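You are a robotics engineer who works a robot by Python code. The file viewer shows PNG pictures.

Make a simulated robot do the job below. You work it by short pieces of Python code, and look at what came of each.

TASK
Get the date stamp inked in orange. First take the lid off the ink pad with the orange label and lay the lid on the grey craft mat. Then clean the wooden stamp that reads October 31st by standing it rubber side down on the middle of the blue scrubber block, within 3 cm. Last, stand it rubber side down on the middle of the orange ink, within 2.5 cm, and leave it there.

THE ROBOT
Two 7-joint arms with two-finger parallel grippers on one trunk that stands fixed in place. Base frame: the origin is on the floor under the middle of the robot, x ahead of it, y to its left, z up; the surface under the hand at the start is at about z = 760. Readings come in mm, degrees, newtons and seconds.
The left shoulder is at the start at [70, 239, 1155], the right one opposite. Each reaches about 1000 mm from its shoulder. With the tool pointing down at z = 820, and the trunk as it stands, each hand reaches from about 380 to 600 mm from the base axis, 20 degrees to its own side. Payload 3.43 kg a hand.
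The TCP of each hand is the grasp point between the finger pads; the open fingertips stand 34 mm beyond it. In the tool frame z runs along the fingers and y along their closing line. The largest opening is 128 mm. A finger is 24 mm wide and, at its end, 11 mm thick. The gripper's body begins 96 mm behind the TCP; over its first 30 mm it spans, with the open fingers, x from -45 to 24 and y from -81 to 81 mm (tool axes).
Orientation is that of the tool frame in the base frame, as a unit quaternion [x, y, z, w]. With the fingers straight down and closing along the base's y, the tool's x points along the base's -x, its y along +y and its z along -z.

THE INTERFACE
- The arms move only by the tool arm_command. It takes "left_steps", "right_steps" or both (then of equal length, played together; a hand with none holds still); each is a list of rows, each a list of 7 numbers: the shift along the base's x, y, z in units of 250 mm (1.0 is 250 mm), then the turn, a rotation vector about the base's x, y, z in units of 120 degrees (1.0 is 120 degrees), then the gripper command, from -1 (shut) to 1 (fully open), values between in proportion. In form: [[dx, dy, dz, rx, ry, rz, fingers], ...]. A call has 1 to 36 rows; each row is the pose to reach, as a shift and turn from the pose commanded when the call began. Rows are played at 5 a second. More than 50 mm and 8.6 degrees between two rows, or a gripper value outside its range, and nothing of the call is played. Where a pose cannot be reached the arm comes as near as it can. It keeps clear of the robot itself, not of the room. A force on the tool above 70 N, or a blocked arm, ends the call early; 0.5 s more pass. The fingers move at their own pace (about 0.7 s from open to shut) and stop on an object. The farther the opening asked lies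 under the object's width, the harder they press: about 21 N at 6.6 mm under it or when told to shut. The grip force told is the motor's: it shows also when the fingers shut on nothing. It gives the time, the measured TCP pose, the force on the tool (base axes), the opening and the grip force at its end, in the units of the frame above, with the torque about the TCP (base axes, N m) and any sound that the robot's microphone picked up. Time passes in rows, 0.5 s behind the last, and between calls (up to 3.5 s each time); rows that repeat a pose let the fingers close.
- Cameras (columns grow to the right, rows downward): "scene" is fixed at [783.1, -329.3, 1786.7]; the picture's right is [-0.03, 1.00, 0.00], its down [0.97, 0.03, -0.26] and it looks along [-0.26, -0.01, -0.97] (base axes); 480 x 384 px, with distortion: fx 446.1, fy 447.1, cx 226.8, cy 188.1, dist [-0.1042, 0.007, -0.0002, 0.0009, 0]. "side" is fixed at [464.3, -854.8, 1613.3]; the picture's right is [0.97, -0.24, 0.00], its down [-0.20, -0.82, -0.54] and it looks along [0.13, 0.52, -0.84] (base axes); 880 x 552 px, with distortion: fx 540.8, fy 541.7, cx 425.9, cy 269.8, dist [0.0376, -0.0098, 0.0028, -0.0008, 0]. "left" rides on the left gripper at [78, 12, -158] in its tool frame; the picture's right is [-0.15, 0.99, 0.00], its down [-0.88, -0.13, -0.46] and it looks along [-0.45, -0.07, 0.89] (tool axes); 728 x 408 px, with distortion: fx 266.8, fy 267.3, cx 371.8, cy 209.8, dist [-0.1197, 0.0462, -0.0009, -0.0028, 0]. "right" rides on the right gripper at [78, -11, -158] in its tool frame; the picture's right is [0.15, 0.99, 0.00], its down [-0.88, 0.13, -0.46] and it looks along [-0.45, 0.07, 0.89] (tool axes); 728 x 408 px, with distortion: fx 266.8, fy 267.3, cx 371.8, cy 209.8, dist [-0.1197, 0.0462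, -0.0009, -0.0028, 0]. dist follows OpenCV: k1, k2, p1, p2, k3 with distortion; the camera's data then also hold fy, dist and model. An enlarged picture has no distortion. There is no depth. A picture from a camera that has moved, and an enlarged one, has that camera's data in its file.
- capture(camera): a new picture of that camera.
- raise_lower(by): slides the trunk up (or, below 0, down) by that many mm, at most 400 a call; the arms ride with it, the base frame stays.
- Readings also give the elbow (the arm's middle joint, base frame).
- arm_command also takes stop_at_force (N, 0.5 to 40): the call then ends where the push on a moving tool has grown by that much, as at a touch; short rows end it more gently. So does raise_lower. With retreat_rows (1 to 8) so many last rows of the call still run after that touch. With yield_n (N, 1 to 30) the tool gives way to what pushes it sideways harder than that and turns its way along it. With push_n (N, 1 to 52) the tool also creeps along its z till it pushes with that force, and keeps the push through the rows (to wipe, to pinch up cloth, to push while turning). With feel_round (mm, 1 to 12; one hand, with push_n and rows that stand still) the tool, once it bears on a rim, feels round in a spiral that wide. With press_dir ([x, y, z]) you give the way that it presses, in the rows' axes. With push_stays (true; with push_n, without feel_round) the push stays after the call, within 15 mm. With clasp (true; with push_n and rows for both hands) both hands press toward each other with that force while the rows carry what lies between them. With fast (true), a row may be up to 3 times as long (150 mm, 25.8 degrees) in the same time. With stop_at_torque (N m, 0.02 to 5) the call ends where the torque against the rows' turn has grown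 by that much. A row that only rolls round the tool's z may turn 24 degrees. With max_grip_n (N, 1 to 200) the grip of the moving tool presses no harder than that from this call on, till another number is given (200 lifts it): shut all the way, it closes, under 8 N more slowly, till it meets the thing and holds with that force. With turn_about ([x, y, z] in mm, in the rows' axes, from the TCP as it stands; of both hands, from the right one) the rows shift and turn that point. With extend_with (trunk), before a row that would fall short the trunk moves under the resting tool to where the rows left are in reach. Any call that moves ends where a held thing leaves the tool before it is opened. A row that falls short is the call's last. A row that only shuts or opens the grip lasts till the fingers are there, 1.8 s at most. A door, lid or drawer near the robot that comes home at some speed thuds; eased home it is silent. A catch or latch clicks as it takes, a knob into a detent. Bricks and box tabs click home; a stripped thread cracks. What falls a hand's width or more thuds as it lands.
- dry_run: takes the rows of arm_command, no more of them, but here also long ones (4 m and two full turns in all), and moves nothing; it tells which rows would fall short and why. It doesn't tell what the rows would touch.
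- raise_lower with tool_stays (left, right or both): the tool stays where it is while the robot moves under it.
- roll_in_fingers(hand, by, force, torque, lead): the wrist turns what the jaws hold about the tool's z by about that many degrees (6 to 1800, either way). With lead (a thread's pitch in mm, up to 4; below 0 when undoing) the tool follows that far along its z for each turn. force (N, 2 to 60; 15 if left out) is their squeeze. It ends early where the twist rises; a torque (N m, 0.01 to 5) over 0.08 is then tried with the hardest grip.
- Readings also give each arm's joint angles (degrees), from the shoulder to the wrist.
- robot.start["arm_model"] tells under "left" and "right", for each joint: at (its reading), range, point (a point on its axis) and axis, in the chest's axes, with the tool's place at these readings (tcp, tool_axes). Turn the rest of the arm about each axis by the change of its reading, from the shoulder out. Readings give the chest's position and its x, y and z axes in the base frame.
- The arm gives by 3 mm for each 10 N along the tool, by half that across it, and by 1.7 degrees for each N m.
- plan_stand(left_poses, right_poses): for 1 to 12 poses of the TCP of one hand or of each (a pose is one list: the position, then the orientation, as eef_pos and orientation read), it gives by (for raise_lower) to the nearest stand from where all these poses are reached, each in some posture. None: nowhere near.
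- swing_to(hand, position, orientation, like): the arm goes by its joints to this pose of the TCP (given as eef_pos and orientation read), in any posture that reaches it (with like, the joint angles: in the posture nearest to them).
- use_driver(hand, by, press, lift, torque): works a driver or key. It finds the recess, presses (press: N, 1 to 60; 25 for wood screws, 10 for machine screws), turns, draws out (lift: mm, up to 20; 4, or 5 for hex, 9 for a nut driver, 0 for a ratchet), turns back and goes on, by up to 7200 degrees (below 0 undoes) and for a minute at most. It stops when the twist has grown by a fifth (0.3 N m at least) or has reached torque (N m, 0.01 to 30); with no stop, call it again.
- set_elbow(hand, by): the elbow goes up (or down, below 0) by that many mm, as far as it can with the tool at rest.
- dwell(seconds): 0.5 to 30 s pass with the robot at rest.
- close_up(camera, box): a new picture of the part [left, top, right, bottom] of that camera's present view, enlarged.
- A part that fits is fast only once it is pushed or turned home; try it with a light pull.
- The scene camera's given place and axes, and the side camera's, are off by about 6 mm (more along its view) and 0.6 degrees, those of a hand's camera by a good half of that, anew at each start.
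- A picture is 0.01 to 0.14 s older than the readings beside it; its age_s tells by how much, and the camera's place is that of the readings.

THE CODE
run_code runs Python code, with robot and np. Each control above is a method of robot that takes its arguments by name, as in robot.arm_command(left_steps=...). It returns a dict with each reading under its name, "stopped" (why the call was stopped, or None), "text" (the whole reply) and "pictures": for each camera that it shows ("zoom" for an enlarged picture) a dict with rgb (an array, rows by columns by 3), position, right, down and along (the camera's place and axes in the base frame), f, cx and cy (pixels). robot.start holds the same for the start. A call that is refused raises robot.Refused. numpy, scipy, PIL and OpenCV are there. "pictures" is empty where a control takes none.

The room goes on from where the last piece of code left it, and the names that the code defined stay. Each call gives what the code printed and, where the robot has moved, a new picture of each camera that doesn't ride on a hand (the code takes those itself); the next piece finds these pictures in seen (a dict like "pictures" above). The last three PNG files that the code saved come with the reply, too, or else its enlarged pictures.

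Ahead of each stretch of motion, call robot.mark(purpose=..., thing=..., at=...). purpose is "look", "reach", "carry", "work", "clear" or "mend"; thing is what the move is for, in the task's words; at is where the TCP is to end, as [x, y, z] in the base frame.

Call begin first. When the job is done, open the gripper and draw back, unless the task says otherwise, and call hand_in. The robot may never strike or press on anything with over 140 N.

Request:
begin()

```text
The code runs in /workdir/runs/start0.
time_s: 0.0
left_eef_pos: [630.1, -123.1, 1072.0]
left_orientation: [-0.001, 1.0, 0.001, -0.001]
left_ft_force: [0.0, -0.1, 0.3]
left_torque: [-0.03, -0.04, -0.02]
left_finger_gap: 128.1
left_grasp_force: 0.1
left_joint angles: [91.1, -6.8, -63.4, 65.6, 79.3, -114.3, 70.3]
left_elbow: [490.7, 158.7, 1176.7]
right_eef_pos: [423.9, -508.8, 1065.8]
right_orientation: [0.0, 1.0, 0.0, -0.001]
right_ft_force: [-1.3, -0.2, -0.6]
right_torque: [0.0, 0.0, 0.01]
right_finger_gap: 128.2
right_grasp_force: 0.1
right_joint angles: [-0.7, 116.6, 3.0, 116.5, 114.8, -80.2, 25.2]
right_elbow: [104.2, -622.3, 1346.5]
trunk travel left (down, up): [-635.0, 305.0]
chest position: [4.2, -2.8, 1154.5]
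chest axes: [[1.0, 0.0002, -0.0036], [-0.0002, 1.0, 0.0024], [0.0036, -0.0024, 1.0]]
at 0 s; pictures: scene, side
```

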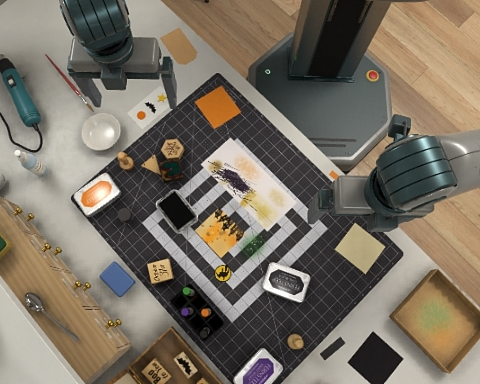

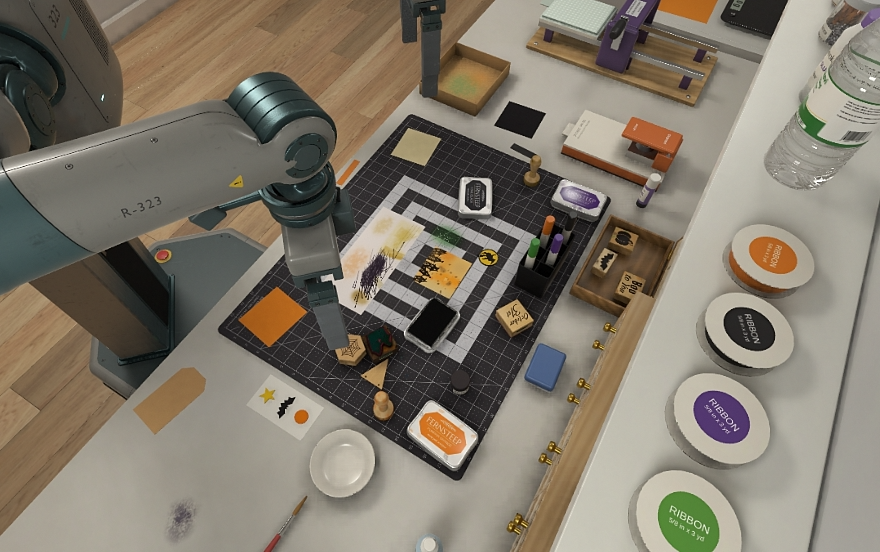

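```python
print(robot.start.keys())
print(robot.start['arm_model'])
from PIL import Image
import cv2
def save(p,name,scale=1):
    im=Image.fromarray(np.asarray(p['rgb']).astype(np.uint8))
    if scale!=1: im=im.resize((int(im.width*scale),int(im.height*scale)),Image.LANCZOS)
    im.save(name)
def info(p): 
    print({k:v for k,v in p.items() if k!='rgb'}, p['rgb'].shape)
for k,p in robot.start['pictures'].items(): info(p)
a=robot.close_up(camera='side',box=[370,260,610,500]); z1=a['pictures']['zoom']; info(z1); save(z1,'z1.png')
a=robot.close_up(camera='scene',box=[50,150,230,330]); z2=a['pictures']['zoom']; info(z2); save(z2,'z2.png')
a=robot.capture(camera='right'); r0=a['pictures']['right']; info(r0); save(r0,'r0.png',1.5)
```

```text
dict_keys(['stopped', 'text', 'time_s', 'left_eef_pos', 'left_orientation', 'left_ft_force', 'left_torque', 'left_finger_gap', 'left_grasp_force', 'left_joint angles', 'left_elbow', 'right_eef_pos', 'right_orientation', 'right_ft_force', 'right_torque', 'right_finger_gap', 'right_grasp_force', 'right_joint angles', 'right_elbow', 'trunk travel left (down, up)', 'chest position', 'chest axes', 'pictures', 'arm_model'])
{'left': {'at': [91.05, -6.8, -63.4, 65.59, 79.26, -114.32, 70.34], 'range': [[-66.0, 170.0], [-23.0, 147.0], [-147.0, 147.0], [2.0, 144.0], [-164.0, 164.0], [-115.0, 115.0], [-172.0, 172.0]], 'point': [[65.9, 166.1, 0.2], [65.9, 242.3, 0.0], [193.5, 227.1, 2.8], [487.4, 162.6, 24.1], [551.3, 78.8, 63.6], [621.1, -117.2, 158.9], [621.5, -117.4, 103.9]], 'axis': [[0.0, -1.0, 0.0024], [-0.022, 0.0024, 0.9998], [-0.9927, 0.1183, -0.0221], [-0.0334, -0.4467, -0.894], [-0.305, 0.8564, -0.4166], [-0.9413, -0.3375, -0.0047], [-0.0062, 0.0033, 1.0]], 'slides': [False, False, False, False, False, False, False], 'tcp': [622.6, -118.0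, -77.1], 'tool_axes': [[-1.0, -0.0011, -0.0062], [-0.0011, 1.0, -0.0033], [0.0062, -0.0033, -1.0]]}, 'right': {'at': [-0.69, 116.61, 2.98, 116.5, 114.84, -80.17, 25.21], 'range': [[-66.0, 170.0], [-23.0, 147.0], [-147.0, 147.0], [2.0, 144.0], [-164.0, 164.0], [-115.0, 115.0], [-172.0, 172.0]], 'point': [[65.9, -160.5, 1.0], [65.9, -236.6, 1.2], [66.4, -351.4, 59.0], [100.1, -618.4, 195.3], [210.9, -599.0, 191.0], [415.1, -503.0, 152.8], [415.5, -503.2, 97.8]], 'axis': [[0.0, -1.0, 0.0024], [-1.0, 0.0, 0.0085], [0.0038, -0.8929, 0.4502], [-0.0444, 0.4496, 0.8921], [0.8924, 0.4193, -0.1669], [0.4262, -0.9046, 0.0061], [0.0061, -0.0039, -1.0]], 'slides': [False, False, False, False, False, False, False], 'tcp': [416.6, -503.9, -83.2], 'tool_axes': [[-1.0, -0.0003, -0.0061], [-0.0003, 1.0, -0.0039], [0.0061, -0.0039, -1.0]]}}
{'position': array([ 783.1, -329.3, 1786.7]), 'right': array([-0.0339,  0.9994,  0.    ]), 'down': array([ 0.9659,  0.0328, -0.2569]), 'along': array([-0.2568, -0.0087, -0.9664]), 'f': 446.1, 'cx': 226.8, 'cy': 188.1, 'fy': 447.1, 'dist': array([-0.1042,  0.007 , -0.0002,  0.0009,  0.    ]), 'model': 'radial', 'age_s': 0.019} (384, 480, 3)
{'position': array([ 348. , -520.6, 1223.5]), 'right': array([-1.471e-01,  9.892e-01,  5.000e-04]), 'down': array([0.8807, 0.1308, 0.4552]), 'along': array([ 0.4502,  0.0674, -0.8904]), 'f': 266.8, 'cx': 371.8, 'cy': 209.8, 'fy': 267.3, 'dist': array([-0.1197,  0.0462, -0.0009, -0.0028,  0.    ]), 'model': 'radial', 'age_s': 0.039} (408, 728, 3)
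{'position': array([ 552.2, -113.4, 1232.5]), 'right': array([0.1466, 0.9892, 0.0042]), 'down': array([ 0.8807, -0.1324,  0.4548]), 'along': array([ 0.4505, -0.0629, -0.8905]), 'f': 266.8, 'cx': 371.8, 'cy': 209.8, 'fy': 267.3, 'dist': array([-0.1197,  0.0462, -0.0009, -0.0028,  0.    ]), 'model': 'radial', 'age_s': 0.051} (408, 728, 3)
{'position': array([ 464.3, -854.8, 1613.3]), 'right': array([ 0.9704, -0.2415,  0.    ]), 'down': array([-0.204 , -0.8199, -0.535 ]), 'along': array([ 0.1292,  0.5191, -0.8449]), 'f': 540.8, 'cx': 425.9, 'cy': 269.8, 'fy': 541.7, 'dist': array([ 0.0376, -0.0098,  0.0028, -0.0008,  0.    ]), 'model': 'radial', 'age_s': 0.023} (552, 880, 3)
{'position': array([ 464.3, -854.8, 1613.3]), 'right': array([ 0.9704, -0.2415,  0.    ]), 'down': array([-0.204 , -0.8199, -0.535 ]), 'along': array([ 0.1292,  0.5191, -0.8449]), 'f': 1248.9, 'cx': 292.5, 'cy': 22.9, 'age_s': 0.023} (548, 880, 3)
{'position': array([ 783.1, -329.3, 1786.7]), 'right': array([-0.0339,  0.9994,  0.    ]), 'down': array([ 0.9659,  0.0328, -0.2569]), 'along': array([-0.2568, -0.0087, -0.9664]), 'f': 928.3, 'cx': 426.1, 'cy': 80.5, 'age_s': 0.019} (384, 480, 3)
{'position': array([ 348. , -520.6, 1223.5]), 'right': array([-1.471e-01,  9.892e-01,  5.000e-04]), 'down': array([0.8807, 0.1308, 0.4552]), 'along': array([ 0.4502,  0.0674, -0.8904]), 'f': 266.8, 'cx': 371.8, 'cy': 209.8, 'fy': 267.3, 'dist': array([-0.1197,  0.0462, -0.0009, -0.0028,  0.    ]), 'model': 'radial', 'age_s': 0.039} (408, 728, 3)
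at 0 s; pictures: z1.png, z2.png, r0.png
```

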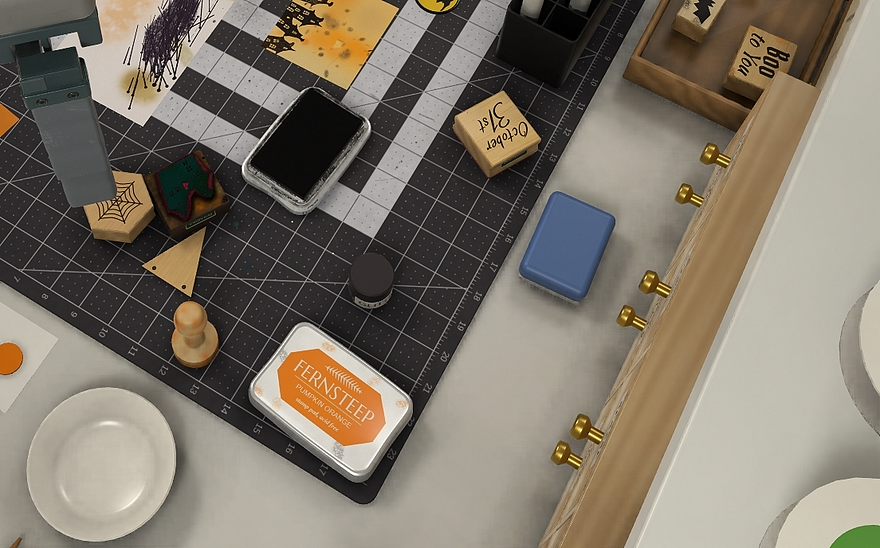

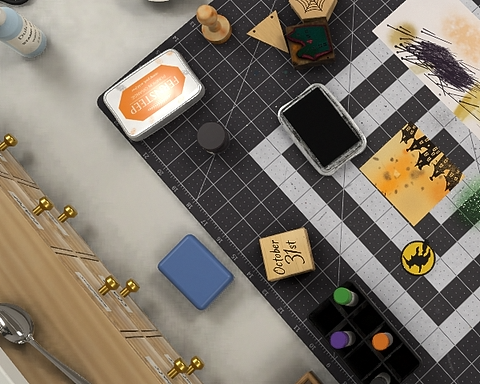

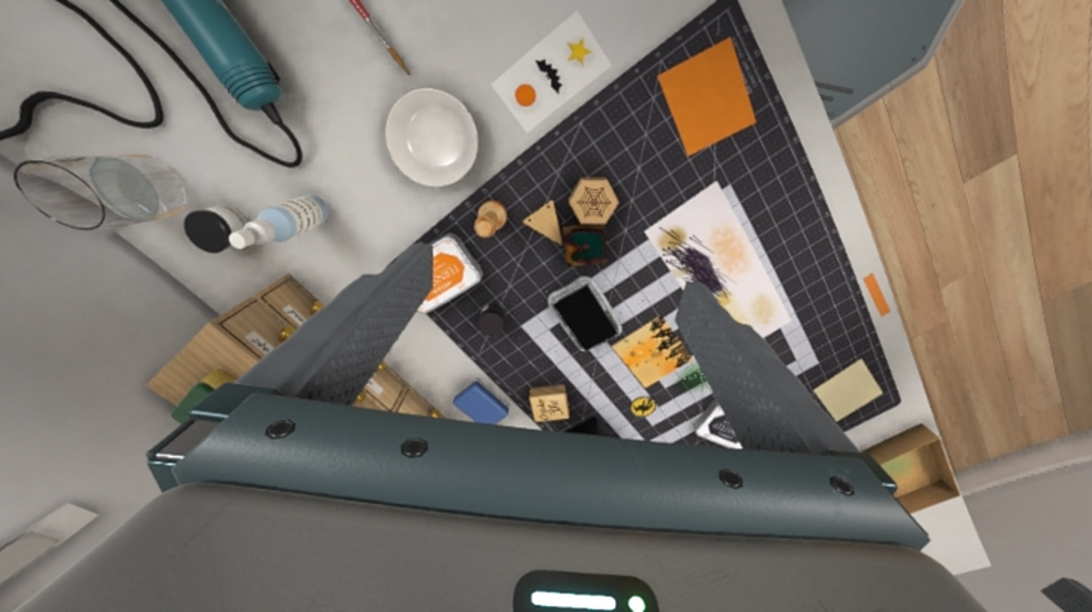

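```python
a=robot.close_up(camera='side',box=[400,0,840,276]); save(a['pictures']['zoom'],'z1.png',1.3)
a=robot.close_up(camera='side',box=[0,276,440,552]); save(a['pictures']['zoom'],'z2.png',1.3)
a=robot.capture(camera='left'); l0=a['pictures']['left']; save(l0,'l0.png',1.7)
```

```text
at 0 s; pictures: z1.png, z2.png, l0.png
```

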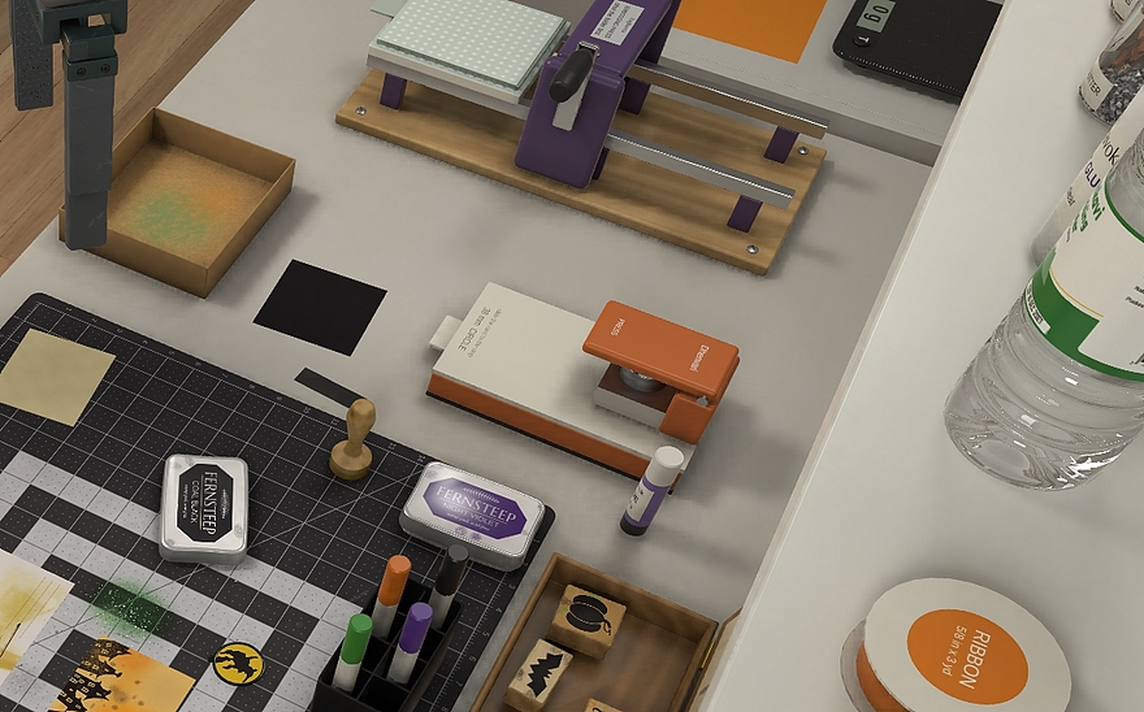

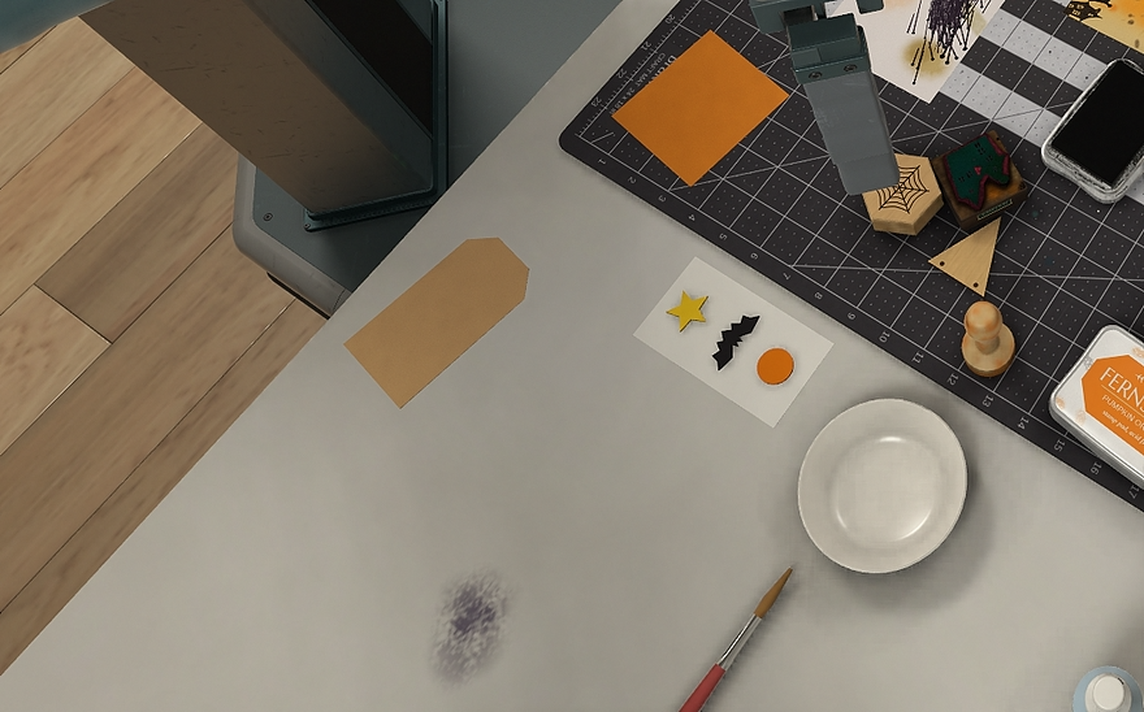

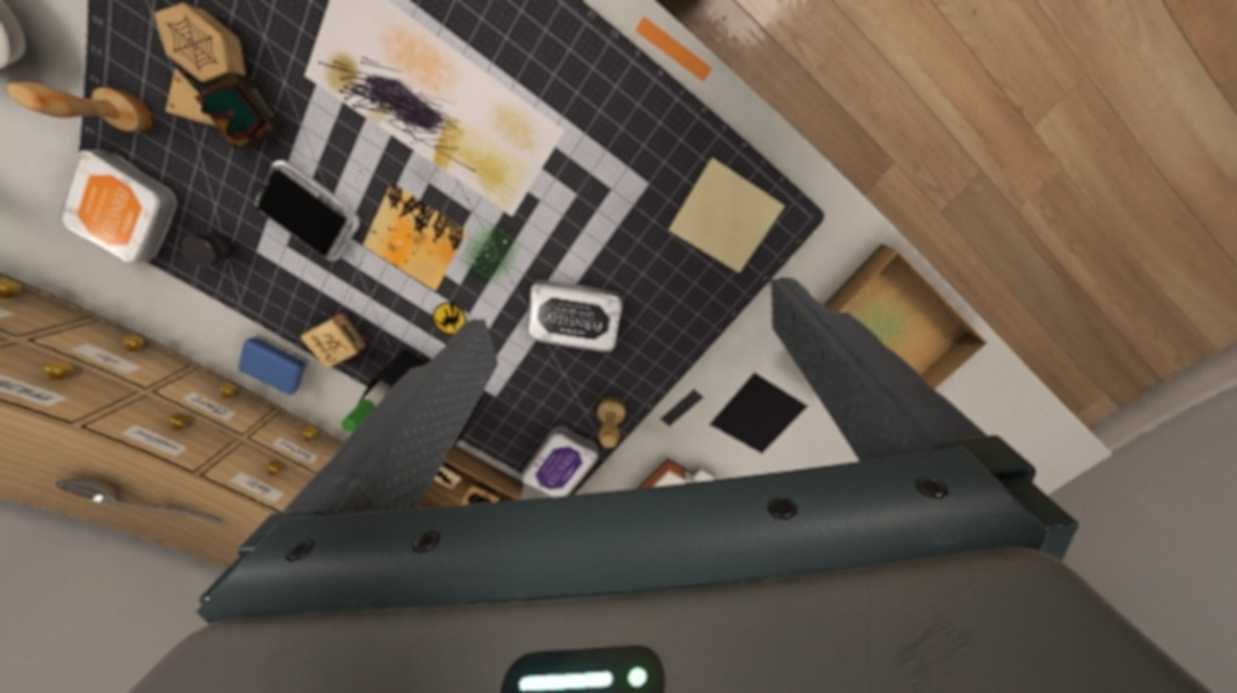

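```python
Z={}
def zoom(cam,box,name,scale=1):
    a=robot.close_up(camera=cam,box=box); p=a['pictures']['zoom']; Z[name]=p; save(p,name+'.png',scale); return p
def ray(p,u,v):
    f=p['f']; fy=p.get('fy',f)
    if p.get('dist') is not None:
        K=np.array([[f,0,p['cx']],[0,fy,p['cy']],[0,0,1.]])
        x,y=cv2.undistortPointsIter(np.array([[[u,v]]],float),K,np.array(p['dist'],float),None,None,(cv2.TERM_CRITERIA_COUNT|cv2.TERM_CRITERIA_EPS,100,1e-9))[0,0]
    else:
        x,y=(u-p['cx'])/f,(v-p['cy'])/fy
    d=np.array(p['right'])*x+np.array(p['down'])*y+np.array(p['along'])
    return np.array(p['position'],float),d/np.linalg.norm(d)
def onz(p,u,v,z):
    o,d=ray(p,u,v); return o+d*(z-o[2])/d[2]
def tri(*obs):
    A=np.zeros((3,3));b=np.zeros(3);R=[]
    for p,u,v in obs:
        o,d=ray(p,u,v); M=np.eye(3)-np.outer(d,d); A+=M;b+=M@o;R.append((o,M))
    X=np.linalg.solve(A,b)
    return X,[float(np.linalg.norm(M@(X-o))) for o,M in R]
def proj(p,X):
    X=np.atleast_2d(X)-np.array(p['position'])
    c=np.stack([X@np.array(p['right']),X@np.array(p['down']),X@np.array(p['along'])],1)
    f=p['f']; fy=p.get('fy',f)
    K=np.array([[f,0,p['cx']],[0,fy,p['cy']],[0,0,1.]])
    d=np.array(p['dist'],float) if p.get('dist') is not None else np.zeros(5)
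    return cv2.projectPoints(c,np.zeros(3),np.zeros(3),K,d)[0][:,0]
np.set_printoptions(precision=1,suppress=True)
zoom('side',[370,388,517,480],'pad_side',1.25)
zoom('scene',[57,162,137,226],'pad_scene',2)
zoom('right',[250,135,372,203],'pad_right',1.5)
```

```text
at 0 s; pictures: pad_side.png, pad_scene.png, pad_right.png
```

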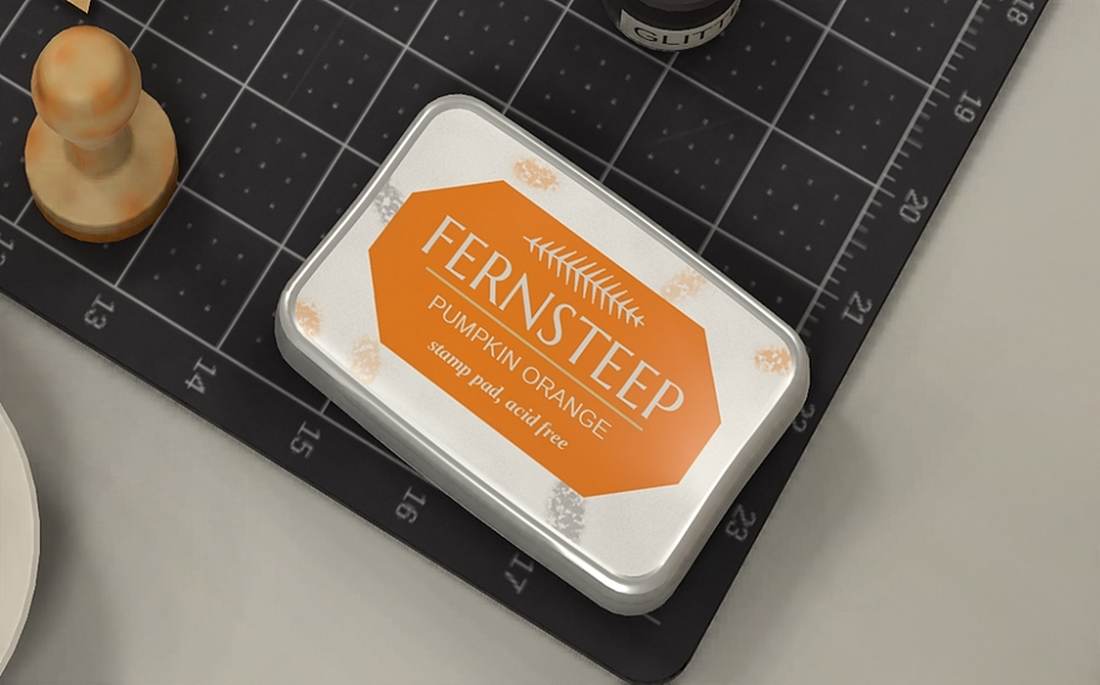

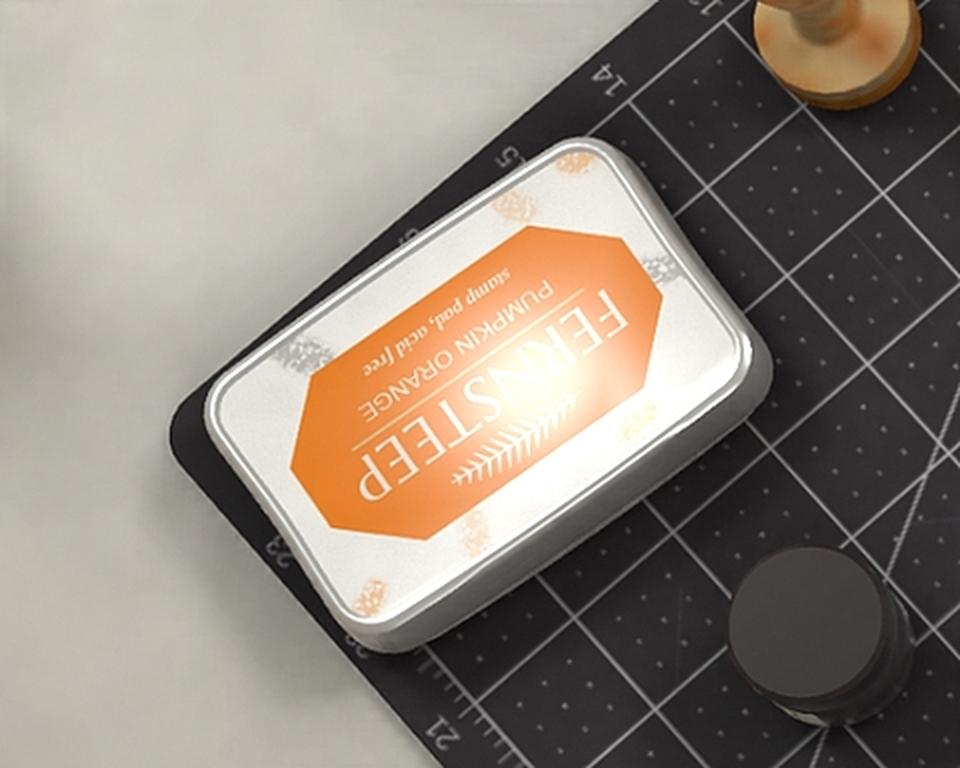

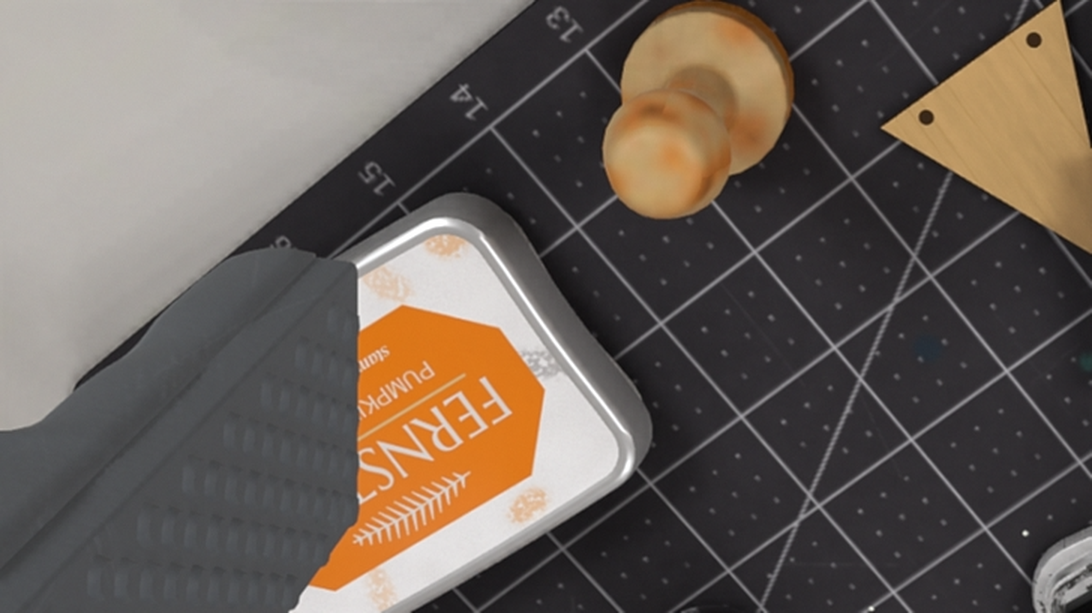

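```python
zoom('side',[450,293,610,397],'st_side',1.25)
zoom('scene',[92,240,180,310],'st_scene',2)
zoom('right',[280,230,402,298],'st_right',1.5)
```

```text
at 0 s; pictures: st_side.png, st_scene.png, st_right.png
```

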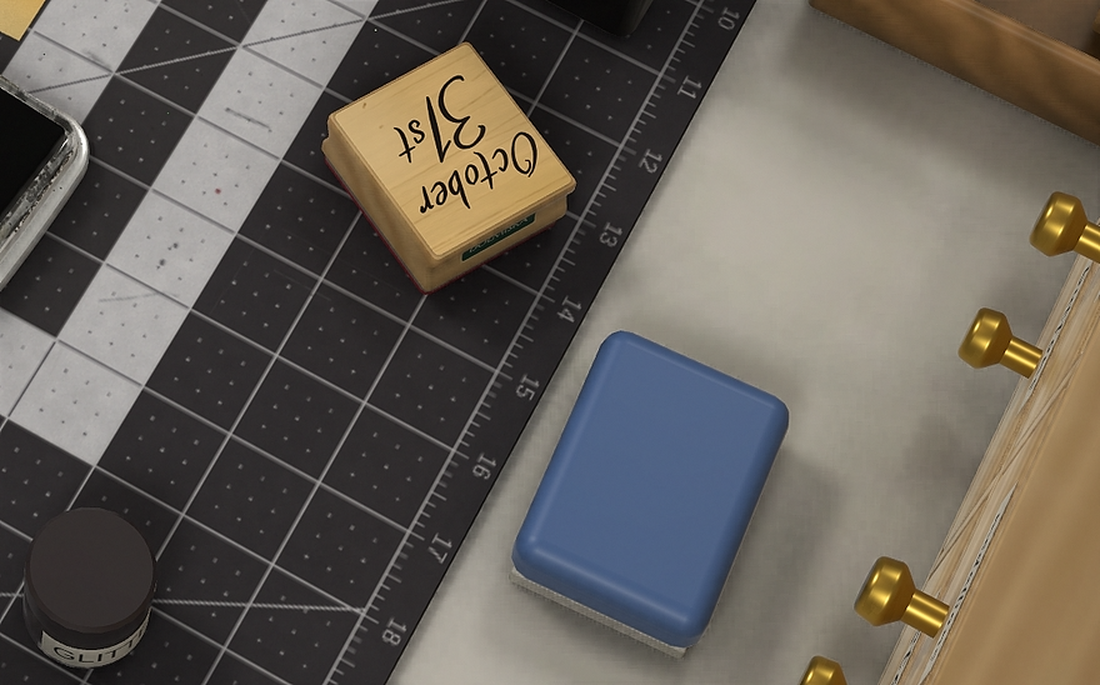

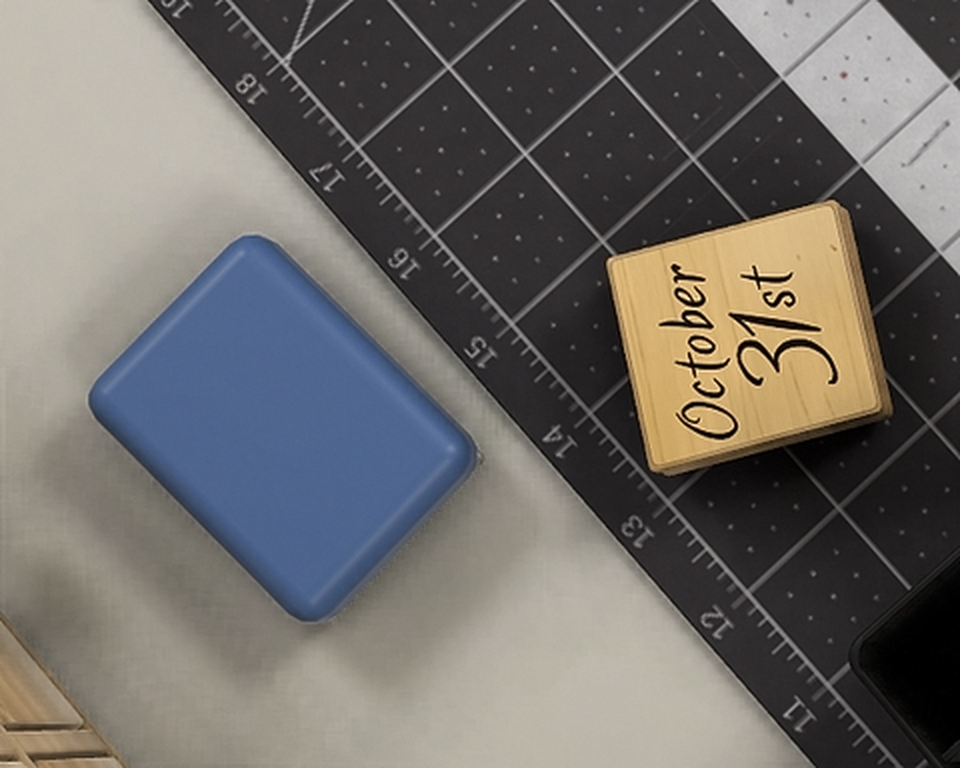

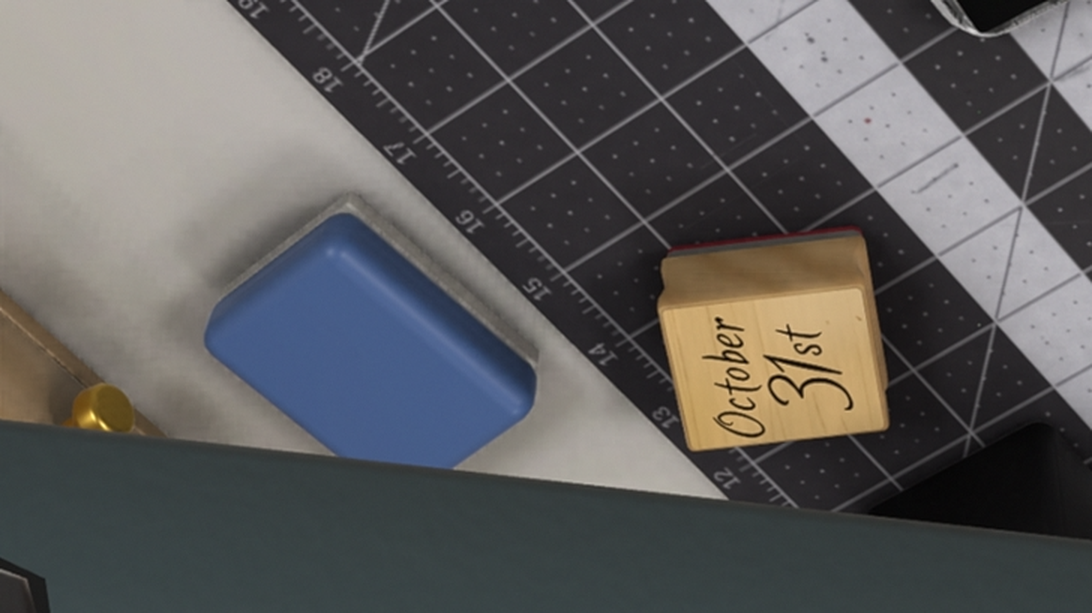

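```python
S={'pad_side':1.25,'pad_scene':2,'pad_right':1.5,'st_side':1.25,'st_scene':2,'st_right':1.5}
def o(n,u,v): s=S[n]; return (Z[n],(u+.5)/s-.5,(v+.5)/s-.5)
sd=[(503,180),(413,191),(369,250),(379,344),(583,497),(679,484),(721,421),(704,324)]
sc=[(645,389),(663,296),(622,238),(528,225),(311,376),(290,467),(331,527),(427,540)]
rt=[(532,475),(544,388),(499,328),(403,305),None,None,None,(335,590)]
L=[]
for a,b,c in zip(sd,sc,rt):
    X,e=tri(o('pad_side',*a),o('pad_scene',*b)); L.append(X)
    print(X,np.array(e), *( (lambda r:(r[0],np.array(r[1])))(tri(o('pad_side',*a),o('pad_scene',*b),o('pad_right',*c))) if c else ()))
L=np.array(L); print('lid',L.mean(0)); d=(L[7]-L[0])+(L[4]-L[3])+(L[5]-L[2])+(L[6]-L[1]); print(np.degrees(np.arctan2(d[1],d[0])))
print('stamp')
for a,b,c in zip([(467,42),(577,185),(437,261),(327,116),(365,610),(410,536),(497,372),(218,190)],[(882,412),(652,472),(607,257),(835,200),(287,65),(358,148),(513,323),(844,75)],[(888,430),(690,451),(659,308),(868,285),(360,62),(428,134),(567,272),(868,120)]):
    X,e=tri(o('st_side',*a),o('st_scene',*b)); r=tri(o('st_side',*a),o('st_scene',*b),o('st_right',*c))
    print(X,np.array(e),r[0],np.array(r[1]))
print('scrubber')
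for a,b in zip([(622,340),(778,408),(688,618),(527,543)],[(460,455),(312,603),(105,398),(243,252)]):
    X,e=tri(o('st_side',*a),o('st_scene',*b));print(X,np.array(e))
print('glitter top',tri(o('st_side',92,566),o('pad_scene',806,622)))
```

```text
[ 544.2 -605.9  796.7] [0.1 0.1] [ 542.6 -605.6  790.5] [2.6 2.  2.6]
[ 525.6 -604.   798. ] [0. 0.] [ 523.7 -603.8  791.3] [3.  2.  2.9]
[ 514.  -613.4  797.6] [0.1 0.1] [ 512.2 -613.1  791.5] [2.7 1.9 2.7]
[ 511.7 -632.3  797.4] [0.1 0.1] [ 510.  -632.   791.4] [2.3 2.1 2.5]
[ 543.7 -671.2  798. ] [0.5 0.5]
[ 562.4 -673.3  798.1] [0.3 0.3]
[ 574.  -663.7  798.2] [0.5 0.5]
[ 576.  -644.6  798.4] [0.5 0.5] [ 574.4 -644.7  791. ] [3.  2.5 3. ]
lid [ 544.  -638.5  797.8]
-50.85232044729082
stamp
[ 727.8 -449.4  796.8] [0.3 0.3] [ 727.6 -448.5  792. ] [2.  1.6 1.9]
[ 741.4 -495.7  796.6] [0.3 0.3] [ 741.3 -494.9  791.7] [1.9 1.7 1.9]
[ 698.8 -508.1  799. ] [0.1 0.1] [ 698.4 -507.4  793.3] [2.4 1.7 2.2]
[ 685.2 -461.9  798. ] [0.2 0.2] [ 684.7 -460.7  792.9] [1.9 1.9 2.1]
[ 658.3 -583.6  776.1] [0.4 0.4] [ 657.5 -583.2  769.2] [2.7 2.2 2.6]
[ 675.3 -567.3  774.1] [0.2 0.2] [ 674.9 -566.7  768.7] [2.  2.  2.1]
[ 710.8 -531.1  774.5] [0.3 0.3] [ 710.5 -530.3  768.8] [2.1 2.1 2.2]
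[ 656.7 -464.9  775.5] [0.1 0.1] [ 655.9 -464.1  769.4] [2.7 1.6 2.4]
scrubber
[ 739.2 -536.6  790.6] [0.1 0.1]
[ 769.8 -563.8  792.2] [0.2 0.2]
[ 729.4 -609.8  792.4] [1.2 1.2]
[ 698.4 -583.6  794.4] [1.7 1.7]
glitter top (array([ 591.6, -567.4,  806.6]), [0.12931870054857067, 0.12931870054828964])
at 0 s; pictures: none, as the robot has not moved
```

```python
from scipy.spatial.transform import Rotation as Rot
from scipy.optimize import least_squares
T={}
def tiles(cam,boxes):
    T[cam]=[robot.close_up(camera=cam,box=b)['pictures']['zoom'] for b in boxes]
tiles('side',[[x,y,x+220,y+138] for x in (210,400) for y in (100,225,350)])
tiles('scene',[[x,y,x+120,y+96] for x in (65,175,285) for y in (70,145,215,288)])
tiles('right',[[x,y,x+182,y+102] for x in (270,430) for y in (0,98,196)])
tiles('left',[[x,y,x+182,y+102] for x in (40,180,320) for y in (0,98,196)])
# mat frame: origin ruler-18 point; e1 along the ruler (towards smaller numbers), e2 towards the robot
mat=dict(o=np.array([657.0,-583.2]),a=np.radians(45),z=765.,s=25.3)
def matpt(i,j,m=None):
    m=m or mat; a=m['a']; e1=np.array([np.cos(a),np.sin(a)]); e2=np.array([-np.sin(a),np.cos(a)])
    i=np.asarray(i,float);j=np.asarray(j,float)
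    xy=m['o']+m['s']*(i[...,None]*e1+j[...,None]*e2)
    return np.concatenate([xy,np.full(xy.shape[:-1]+(1,),m['z'])],-1)
def ortho(ps,res=40,m=None):
    I,J=np.meshgrid(np.arange(-7,19,1/res),np.arange(18,-2,-1/res)); P=matpt(I,J,m).reshape(-1,3)
    out=np.zeros(I.shape+(3,),np.uint8)
    for p in ps:
        X=P-p['position']; zc=X@p['along']
        u=(X@p['right']/zc*p['f']+p['cx']).reshape(I.shape).astype(np.float32); v=(X@p['down']/zc*p['f']+p['cy']).reshape(I.shape).astype(np.float32)
        h,w=p['rgb'].shape[:2]; ok=(u>=0)&(v>=0)&(u<w-1)&(v<h-1)
        out[ok]=cv2.remap(np.asarray(p['rgb']).astype(np.uint8),u,v,cv2.INTER_LINEAR)[ok]
    return out
for c in ('side','scene','right'):
    im=ortho(T[c])
    for i in range(-5,18):
        for j in range(0,17): cv2.circle(im,(int((i+7)*40),int((18-j)*40)),2,(255,0,0),-1)
    Image.fromarray(im).save('o_'+c+'.png')
```

```text
at 0 s; pictures: o_side.png, o_scene.png, o_right.png
```

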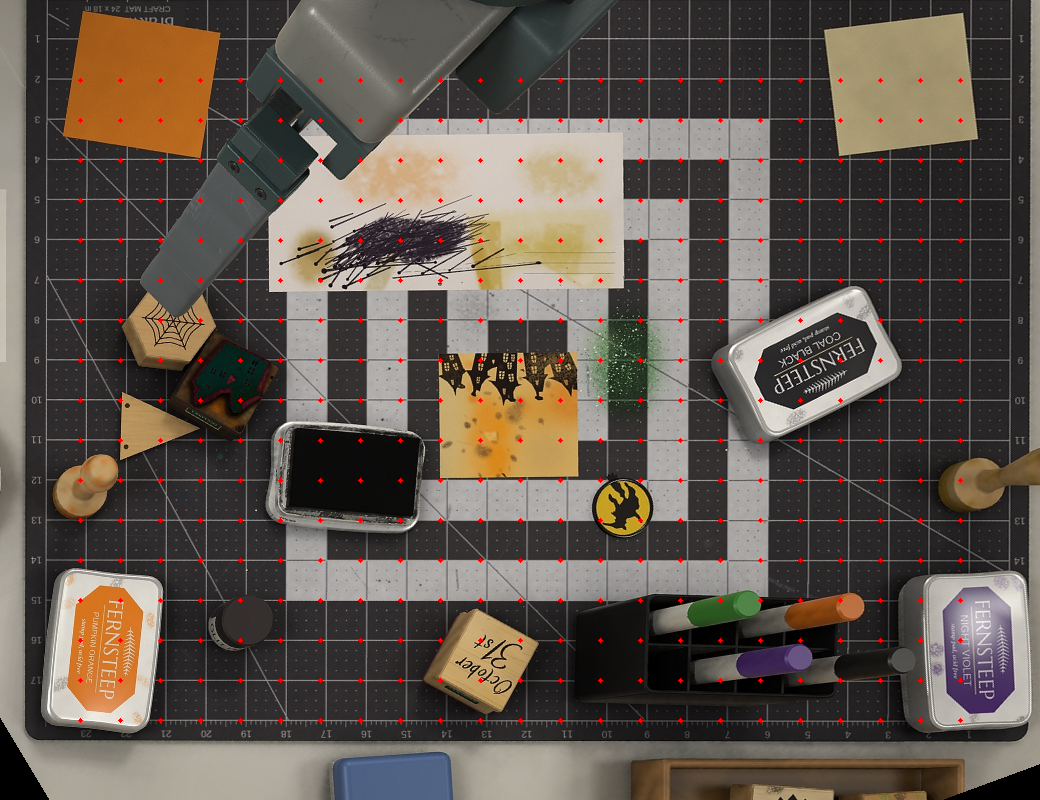

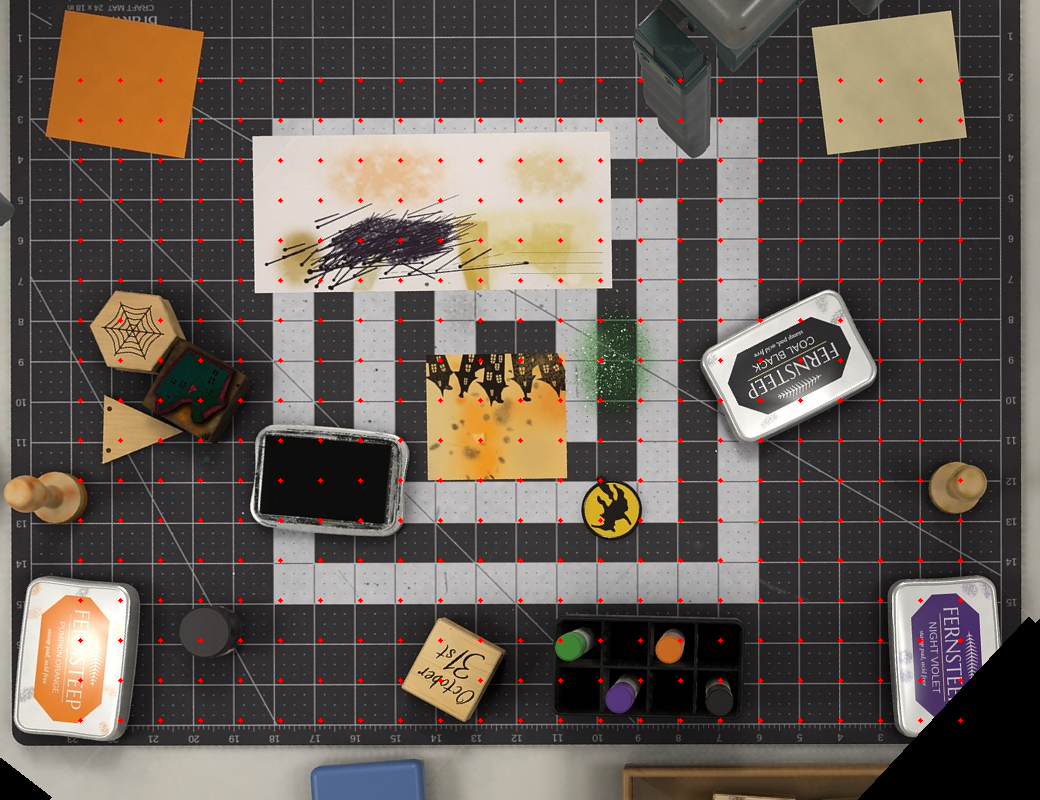

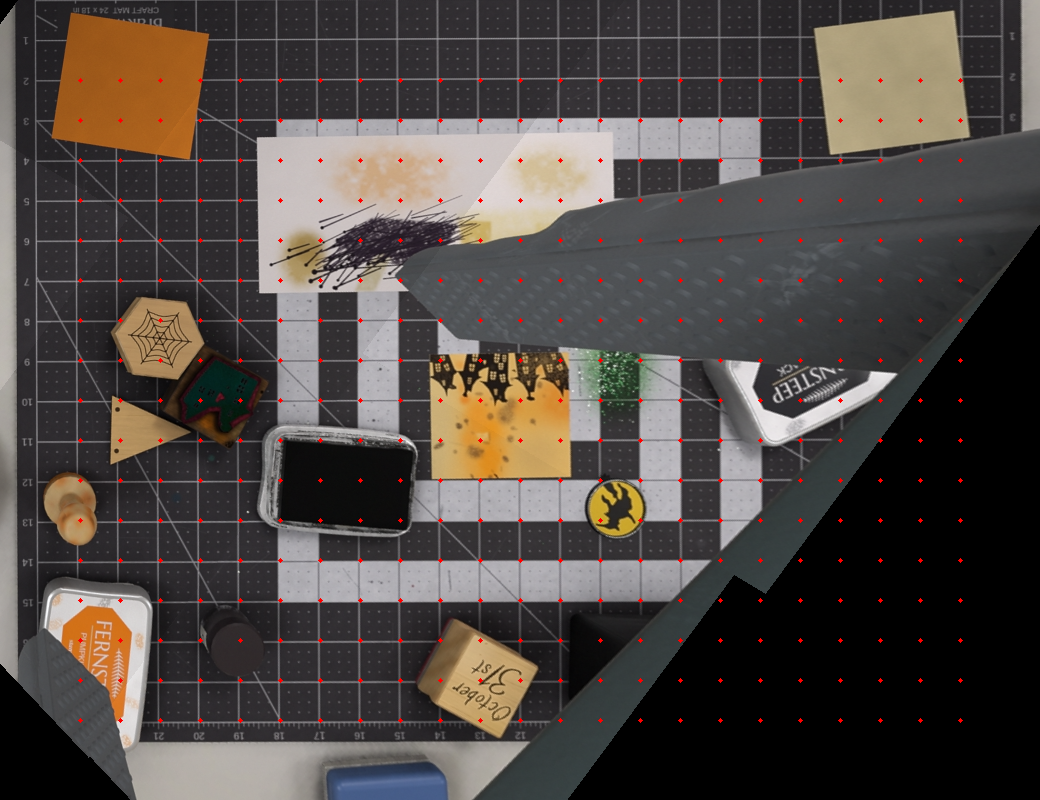

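```python
from scipy.ndimage import gaussian_filter, gaussian_filter1d, uniform_filter1d
def pin(p,P):
    X=P-p['position']; zc=X@p['along']
    return np.stack([X@p['right']/zc*p['f']+p['cx'],X@p['down']/zc*p['f']+p['cy']],-1)
def detect(p,m=None,rng=0.33):
    out=[];res=60;h,w=p['rgb'].shape[:2]; g=cv2.cvtColor(np.asarray(p['rgb']).astype(np.uint8),cv2.COLOR_RGB2GRAY).astype(np.float32)
    t=np.arange(-42,43)/res; DI,DJ=np.meshgrid(t,t)
    for i in range(-5,18):
        for j in range(1,18):
            if (matpt(i,j,m)-p['position'])@p['along']<30: continue
            c=pin(p,matpt(i,j,m))
            if not(0<c[0]<w and 0<c[1]<h): continue
            uv=pin(p,matpt(i+DI,j+DJ,m)).astype(np.float32)
            if uv.min()<0 or uv[...,0].max()>w-1 or uv[...,1].max()>h-1: continue
            pa=cv2.remap(g,uv[...,0],uv[...,1],cv2.INTER_LINEAR)
            med=np.median(pa)
            if med>95 or np.percentile(pa,80)-np.percentile(pa,8)>16 or pa.max()>190: continue
            col=np.median(pa,0)-med; row=np.median(pa,1)-med
            k=int(rng*res); r=[]
            for pr in (col,row):
                q=42-k+np.argmax(pr[42-k:43+k])
                if pr[q]<10: break
                ww=np.clip(pr[q-3:q+4]-.25*pr[q],0,None); r.append((ww*t[q-3:q+4]).sum()/ww.sum())
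            if len(r)<2: continue
            u=pin(p,matpt(i+r[0],j+r[1],m))
            out.append((i,j,(u[0]-p['cx'])/p['f'],(u[1]-p['cy'])/p['f']))
    return out
D={c:np.array(sum((detect(p) for p in T[c]),[])) for c in T}
print({c:len(D[c]) for c in D})
cams=['side','scene','right','left']
def corr(p,x):
    R=np.stack([p['right'],p['down'],p['along']],1); U,_,Vt=np.linalg.svd(R); R=U@Vt
    R2=R@Rot.from_rotvec(np.radians(x[3:])).as_matrix(); q=dict(p)
    q['position']=p['position']+R@x[:3]; q['right'],q['down'],q['along']=R2.T; return q
def resid(x,show=False):
    m=dict(o=x[:2],a=np.radians(x[2]),z=x[3],s=x[4]); r=[[(x[3]-762)/2.5,(x[4]-25.4)/.05]]
    for k,c in enumerate(cams):
        xc=x[5+6*k:11+6*k]; q=corr(T[c][0],xc); X=matpt(D[c][:,0],D[c][:,1],m)-q['position']
        e=np.stack([X@q['right'],X@q['down']],1)/(X@q['along'])[:,None]-D[c][:,2:]
        if show: print(c,np.round(xc,2).tolist(),np.median(np.abs(e))*1000)
        e=e.ravel()/4e-4; r.append(np.sign(e)*np.sqrt(np.log1p(e*e)))
        r.append(xc/(np.array([3.5,3.5,7,.35,.35,.35])*(1 if k<2 else .55)))
    return np.concatenate(r)
x0=np.r_[657,-583.2,45,763,25.4,np.zeros(24)]
sol=least_squares(resid,x0,x_scale='jac'); xs=sol.x; print(np.round(xs[:5],3).tolist()); resid(xs,True)
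print(np.round(np.sqrt(np.diag(np.linalg.inv(sol.jac.T@sol.jac)))[:5],2).tolist())
CX={c:xs[5+6*k:11+6*k] for k,c in enumerate(cams)}
mat=dict(o=xs[:2],a=np.radians(xs[2]),z=xs[3],s=xs[4])
def o(n,u,v): s=S[n]; return (corr(Z[n],CX[n.split('_')[1]]),(u+.5)/s-.5,(v+.5)/s-.5)
L=[]
for a,b,c in zip(sd,sc,rt):
    X,e=tri(o('pad_side',*a),o('pad_scene',*b),*([o('pad_right',*c)] if c else [])); L.append(X); print(X,np.array(e))
L=np.array(L); print('lid',L.mean(0)); d=(L[7]-L[0])+(L[4]-L[3])+(L[5]-L[2])+(L[6]-L[1]); print(np.degrees(np.arctan2(d[1],d[0])))
ST=[]
for a,b,c in zip([(467,42),(577,185),(437,261),(327,116)],[(882,412),(652,472),(607,257),(835,200)],[(888,430),(690,451),(659,308),(868,285)]):
    r=tri(o('st_side',*a),o('st_scene',*b),o('st_right',*c)); ST.append(r[0]); print(r[0],np.array(r[1]))
ST=np.array(ST); print('stamp',ST.mean(0))
for k in range(4):
    d=ST[(k+1)%4]-ST[k]; print(np.linalg.norm(d),np.degrees(np.arctan2(d[1],d[0])))
```

```text
{'side': 67, 'scene': 81, 'right': 44, 'left': 65}
[656.44, -588.118, 45.023, 764.494, 25.389]
side [-1.39, 3.41, -5.38, -0.21, -0.03, -0.1] 0.0236820516305615
scene [-0.03, -0.25, 7.41, -0.11, -0.08, 0.12] 0.03247907888932755
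right [-1.69, -0.43, 0.36, 0.07, -0.16, 0.13] 0.055254406383261054
left [2.8, 0.3, 2.77, 0.19, -0.35, -0.42] 0.0783663321864761
[1.43, 1.34, 0.11, 1.66, 0.04]
[ 542.1 -609.4  783.1] [0.  0.1 0.1]
[ 523.1 -607.5  783.6] [0.3 0.  0.3]
[ 511.5 -616.9  783.5] [0.1 0.2 0. ]
[ 509.3 -636.   783.3] [0.3 0.1 0.3]
[ 541.6 -675.5  783.6] [0.1 0.1]
[ 560.5 -677.6  784. ] [0.2 0.2]
[ 572.2 -667.9  784.3] [0. 0.]
[ 574.  -648.7  784.1] [0.5 0.1 0.5]
lid [ 541.8 -642.4  783.7]
-50.91593930355065
[ 727.5 -451.7  787.7] [0.5 0.1 0.4]
[ 741.2 -498.2  787.4] [0.5 0.2 0.4]
[ 698.3 -510.6  788.6] [0.5 0.4 0.3]
[ 684.6 -463.8  788.2] [0.7 0.3 0.9]
stamp [ 712.9 -481.1  788. ]
48.52236616733867 -73.54478450079264
44.66465218903127 -163.86691976741207
48.79632771937508 106.29868489539088
44.52070661879602 15.780094829121902
at 0 s; pictures: none, as the robot has not moved
```

```python
zoom('side',[385,290,495,359],'blk_side',1.25)
zoom('side',[425,165,535,234],'bl_side',1.25)
zoom('left',[20,85,142,160],'pad_left',1.5)
S.update(blk_side=1.25,bl_side=1.25,pad_left=1.5)
```

```text
at 0 s; pictures: blk_side.png, bl_side.png, pad_left.png
```

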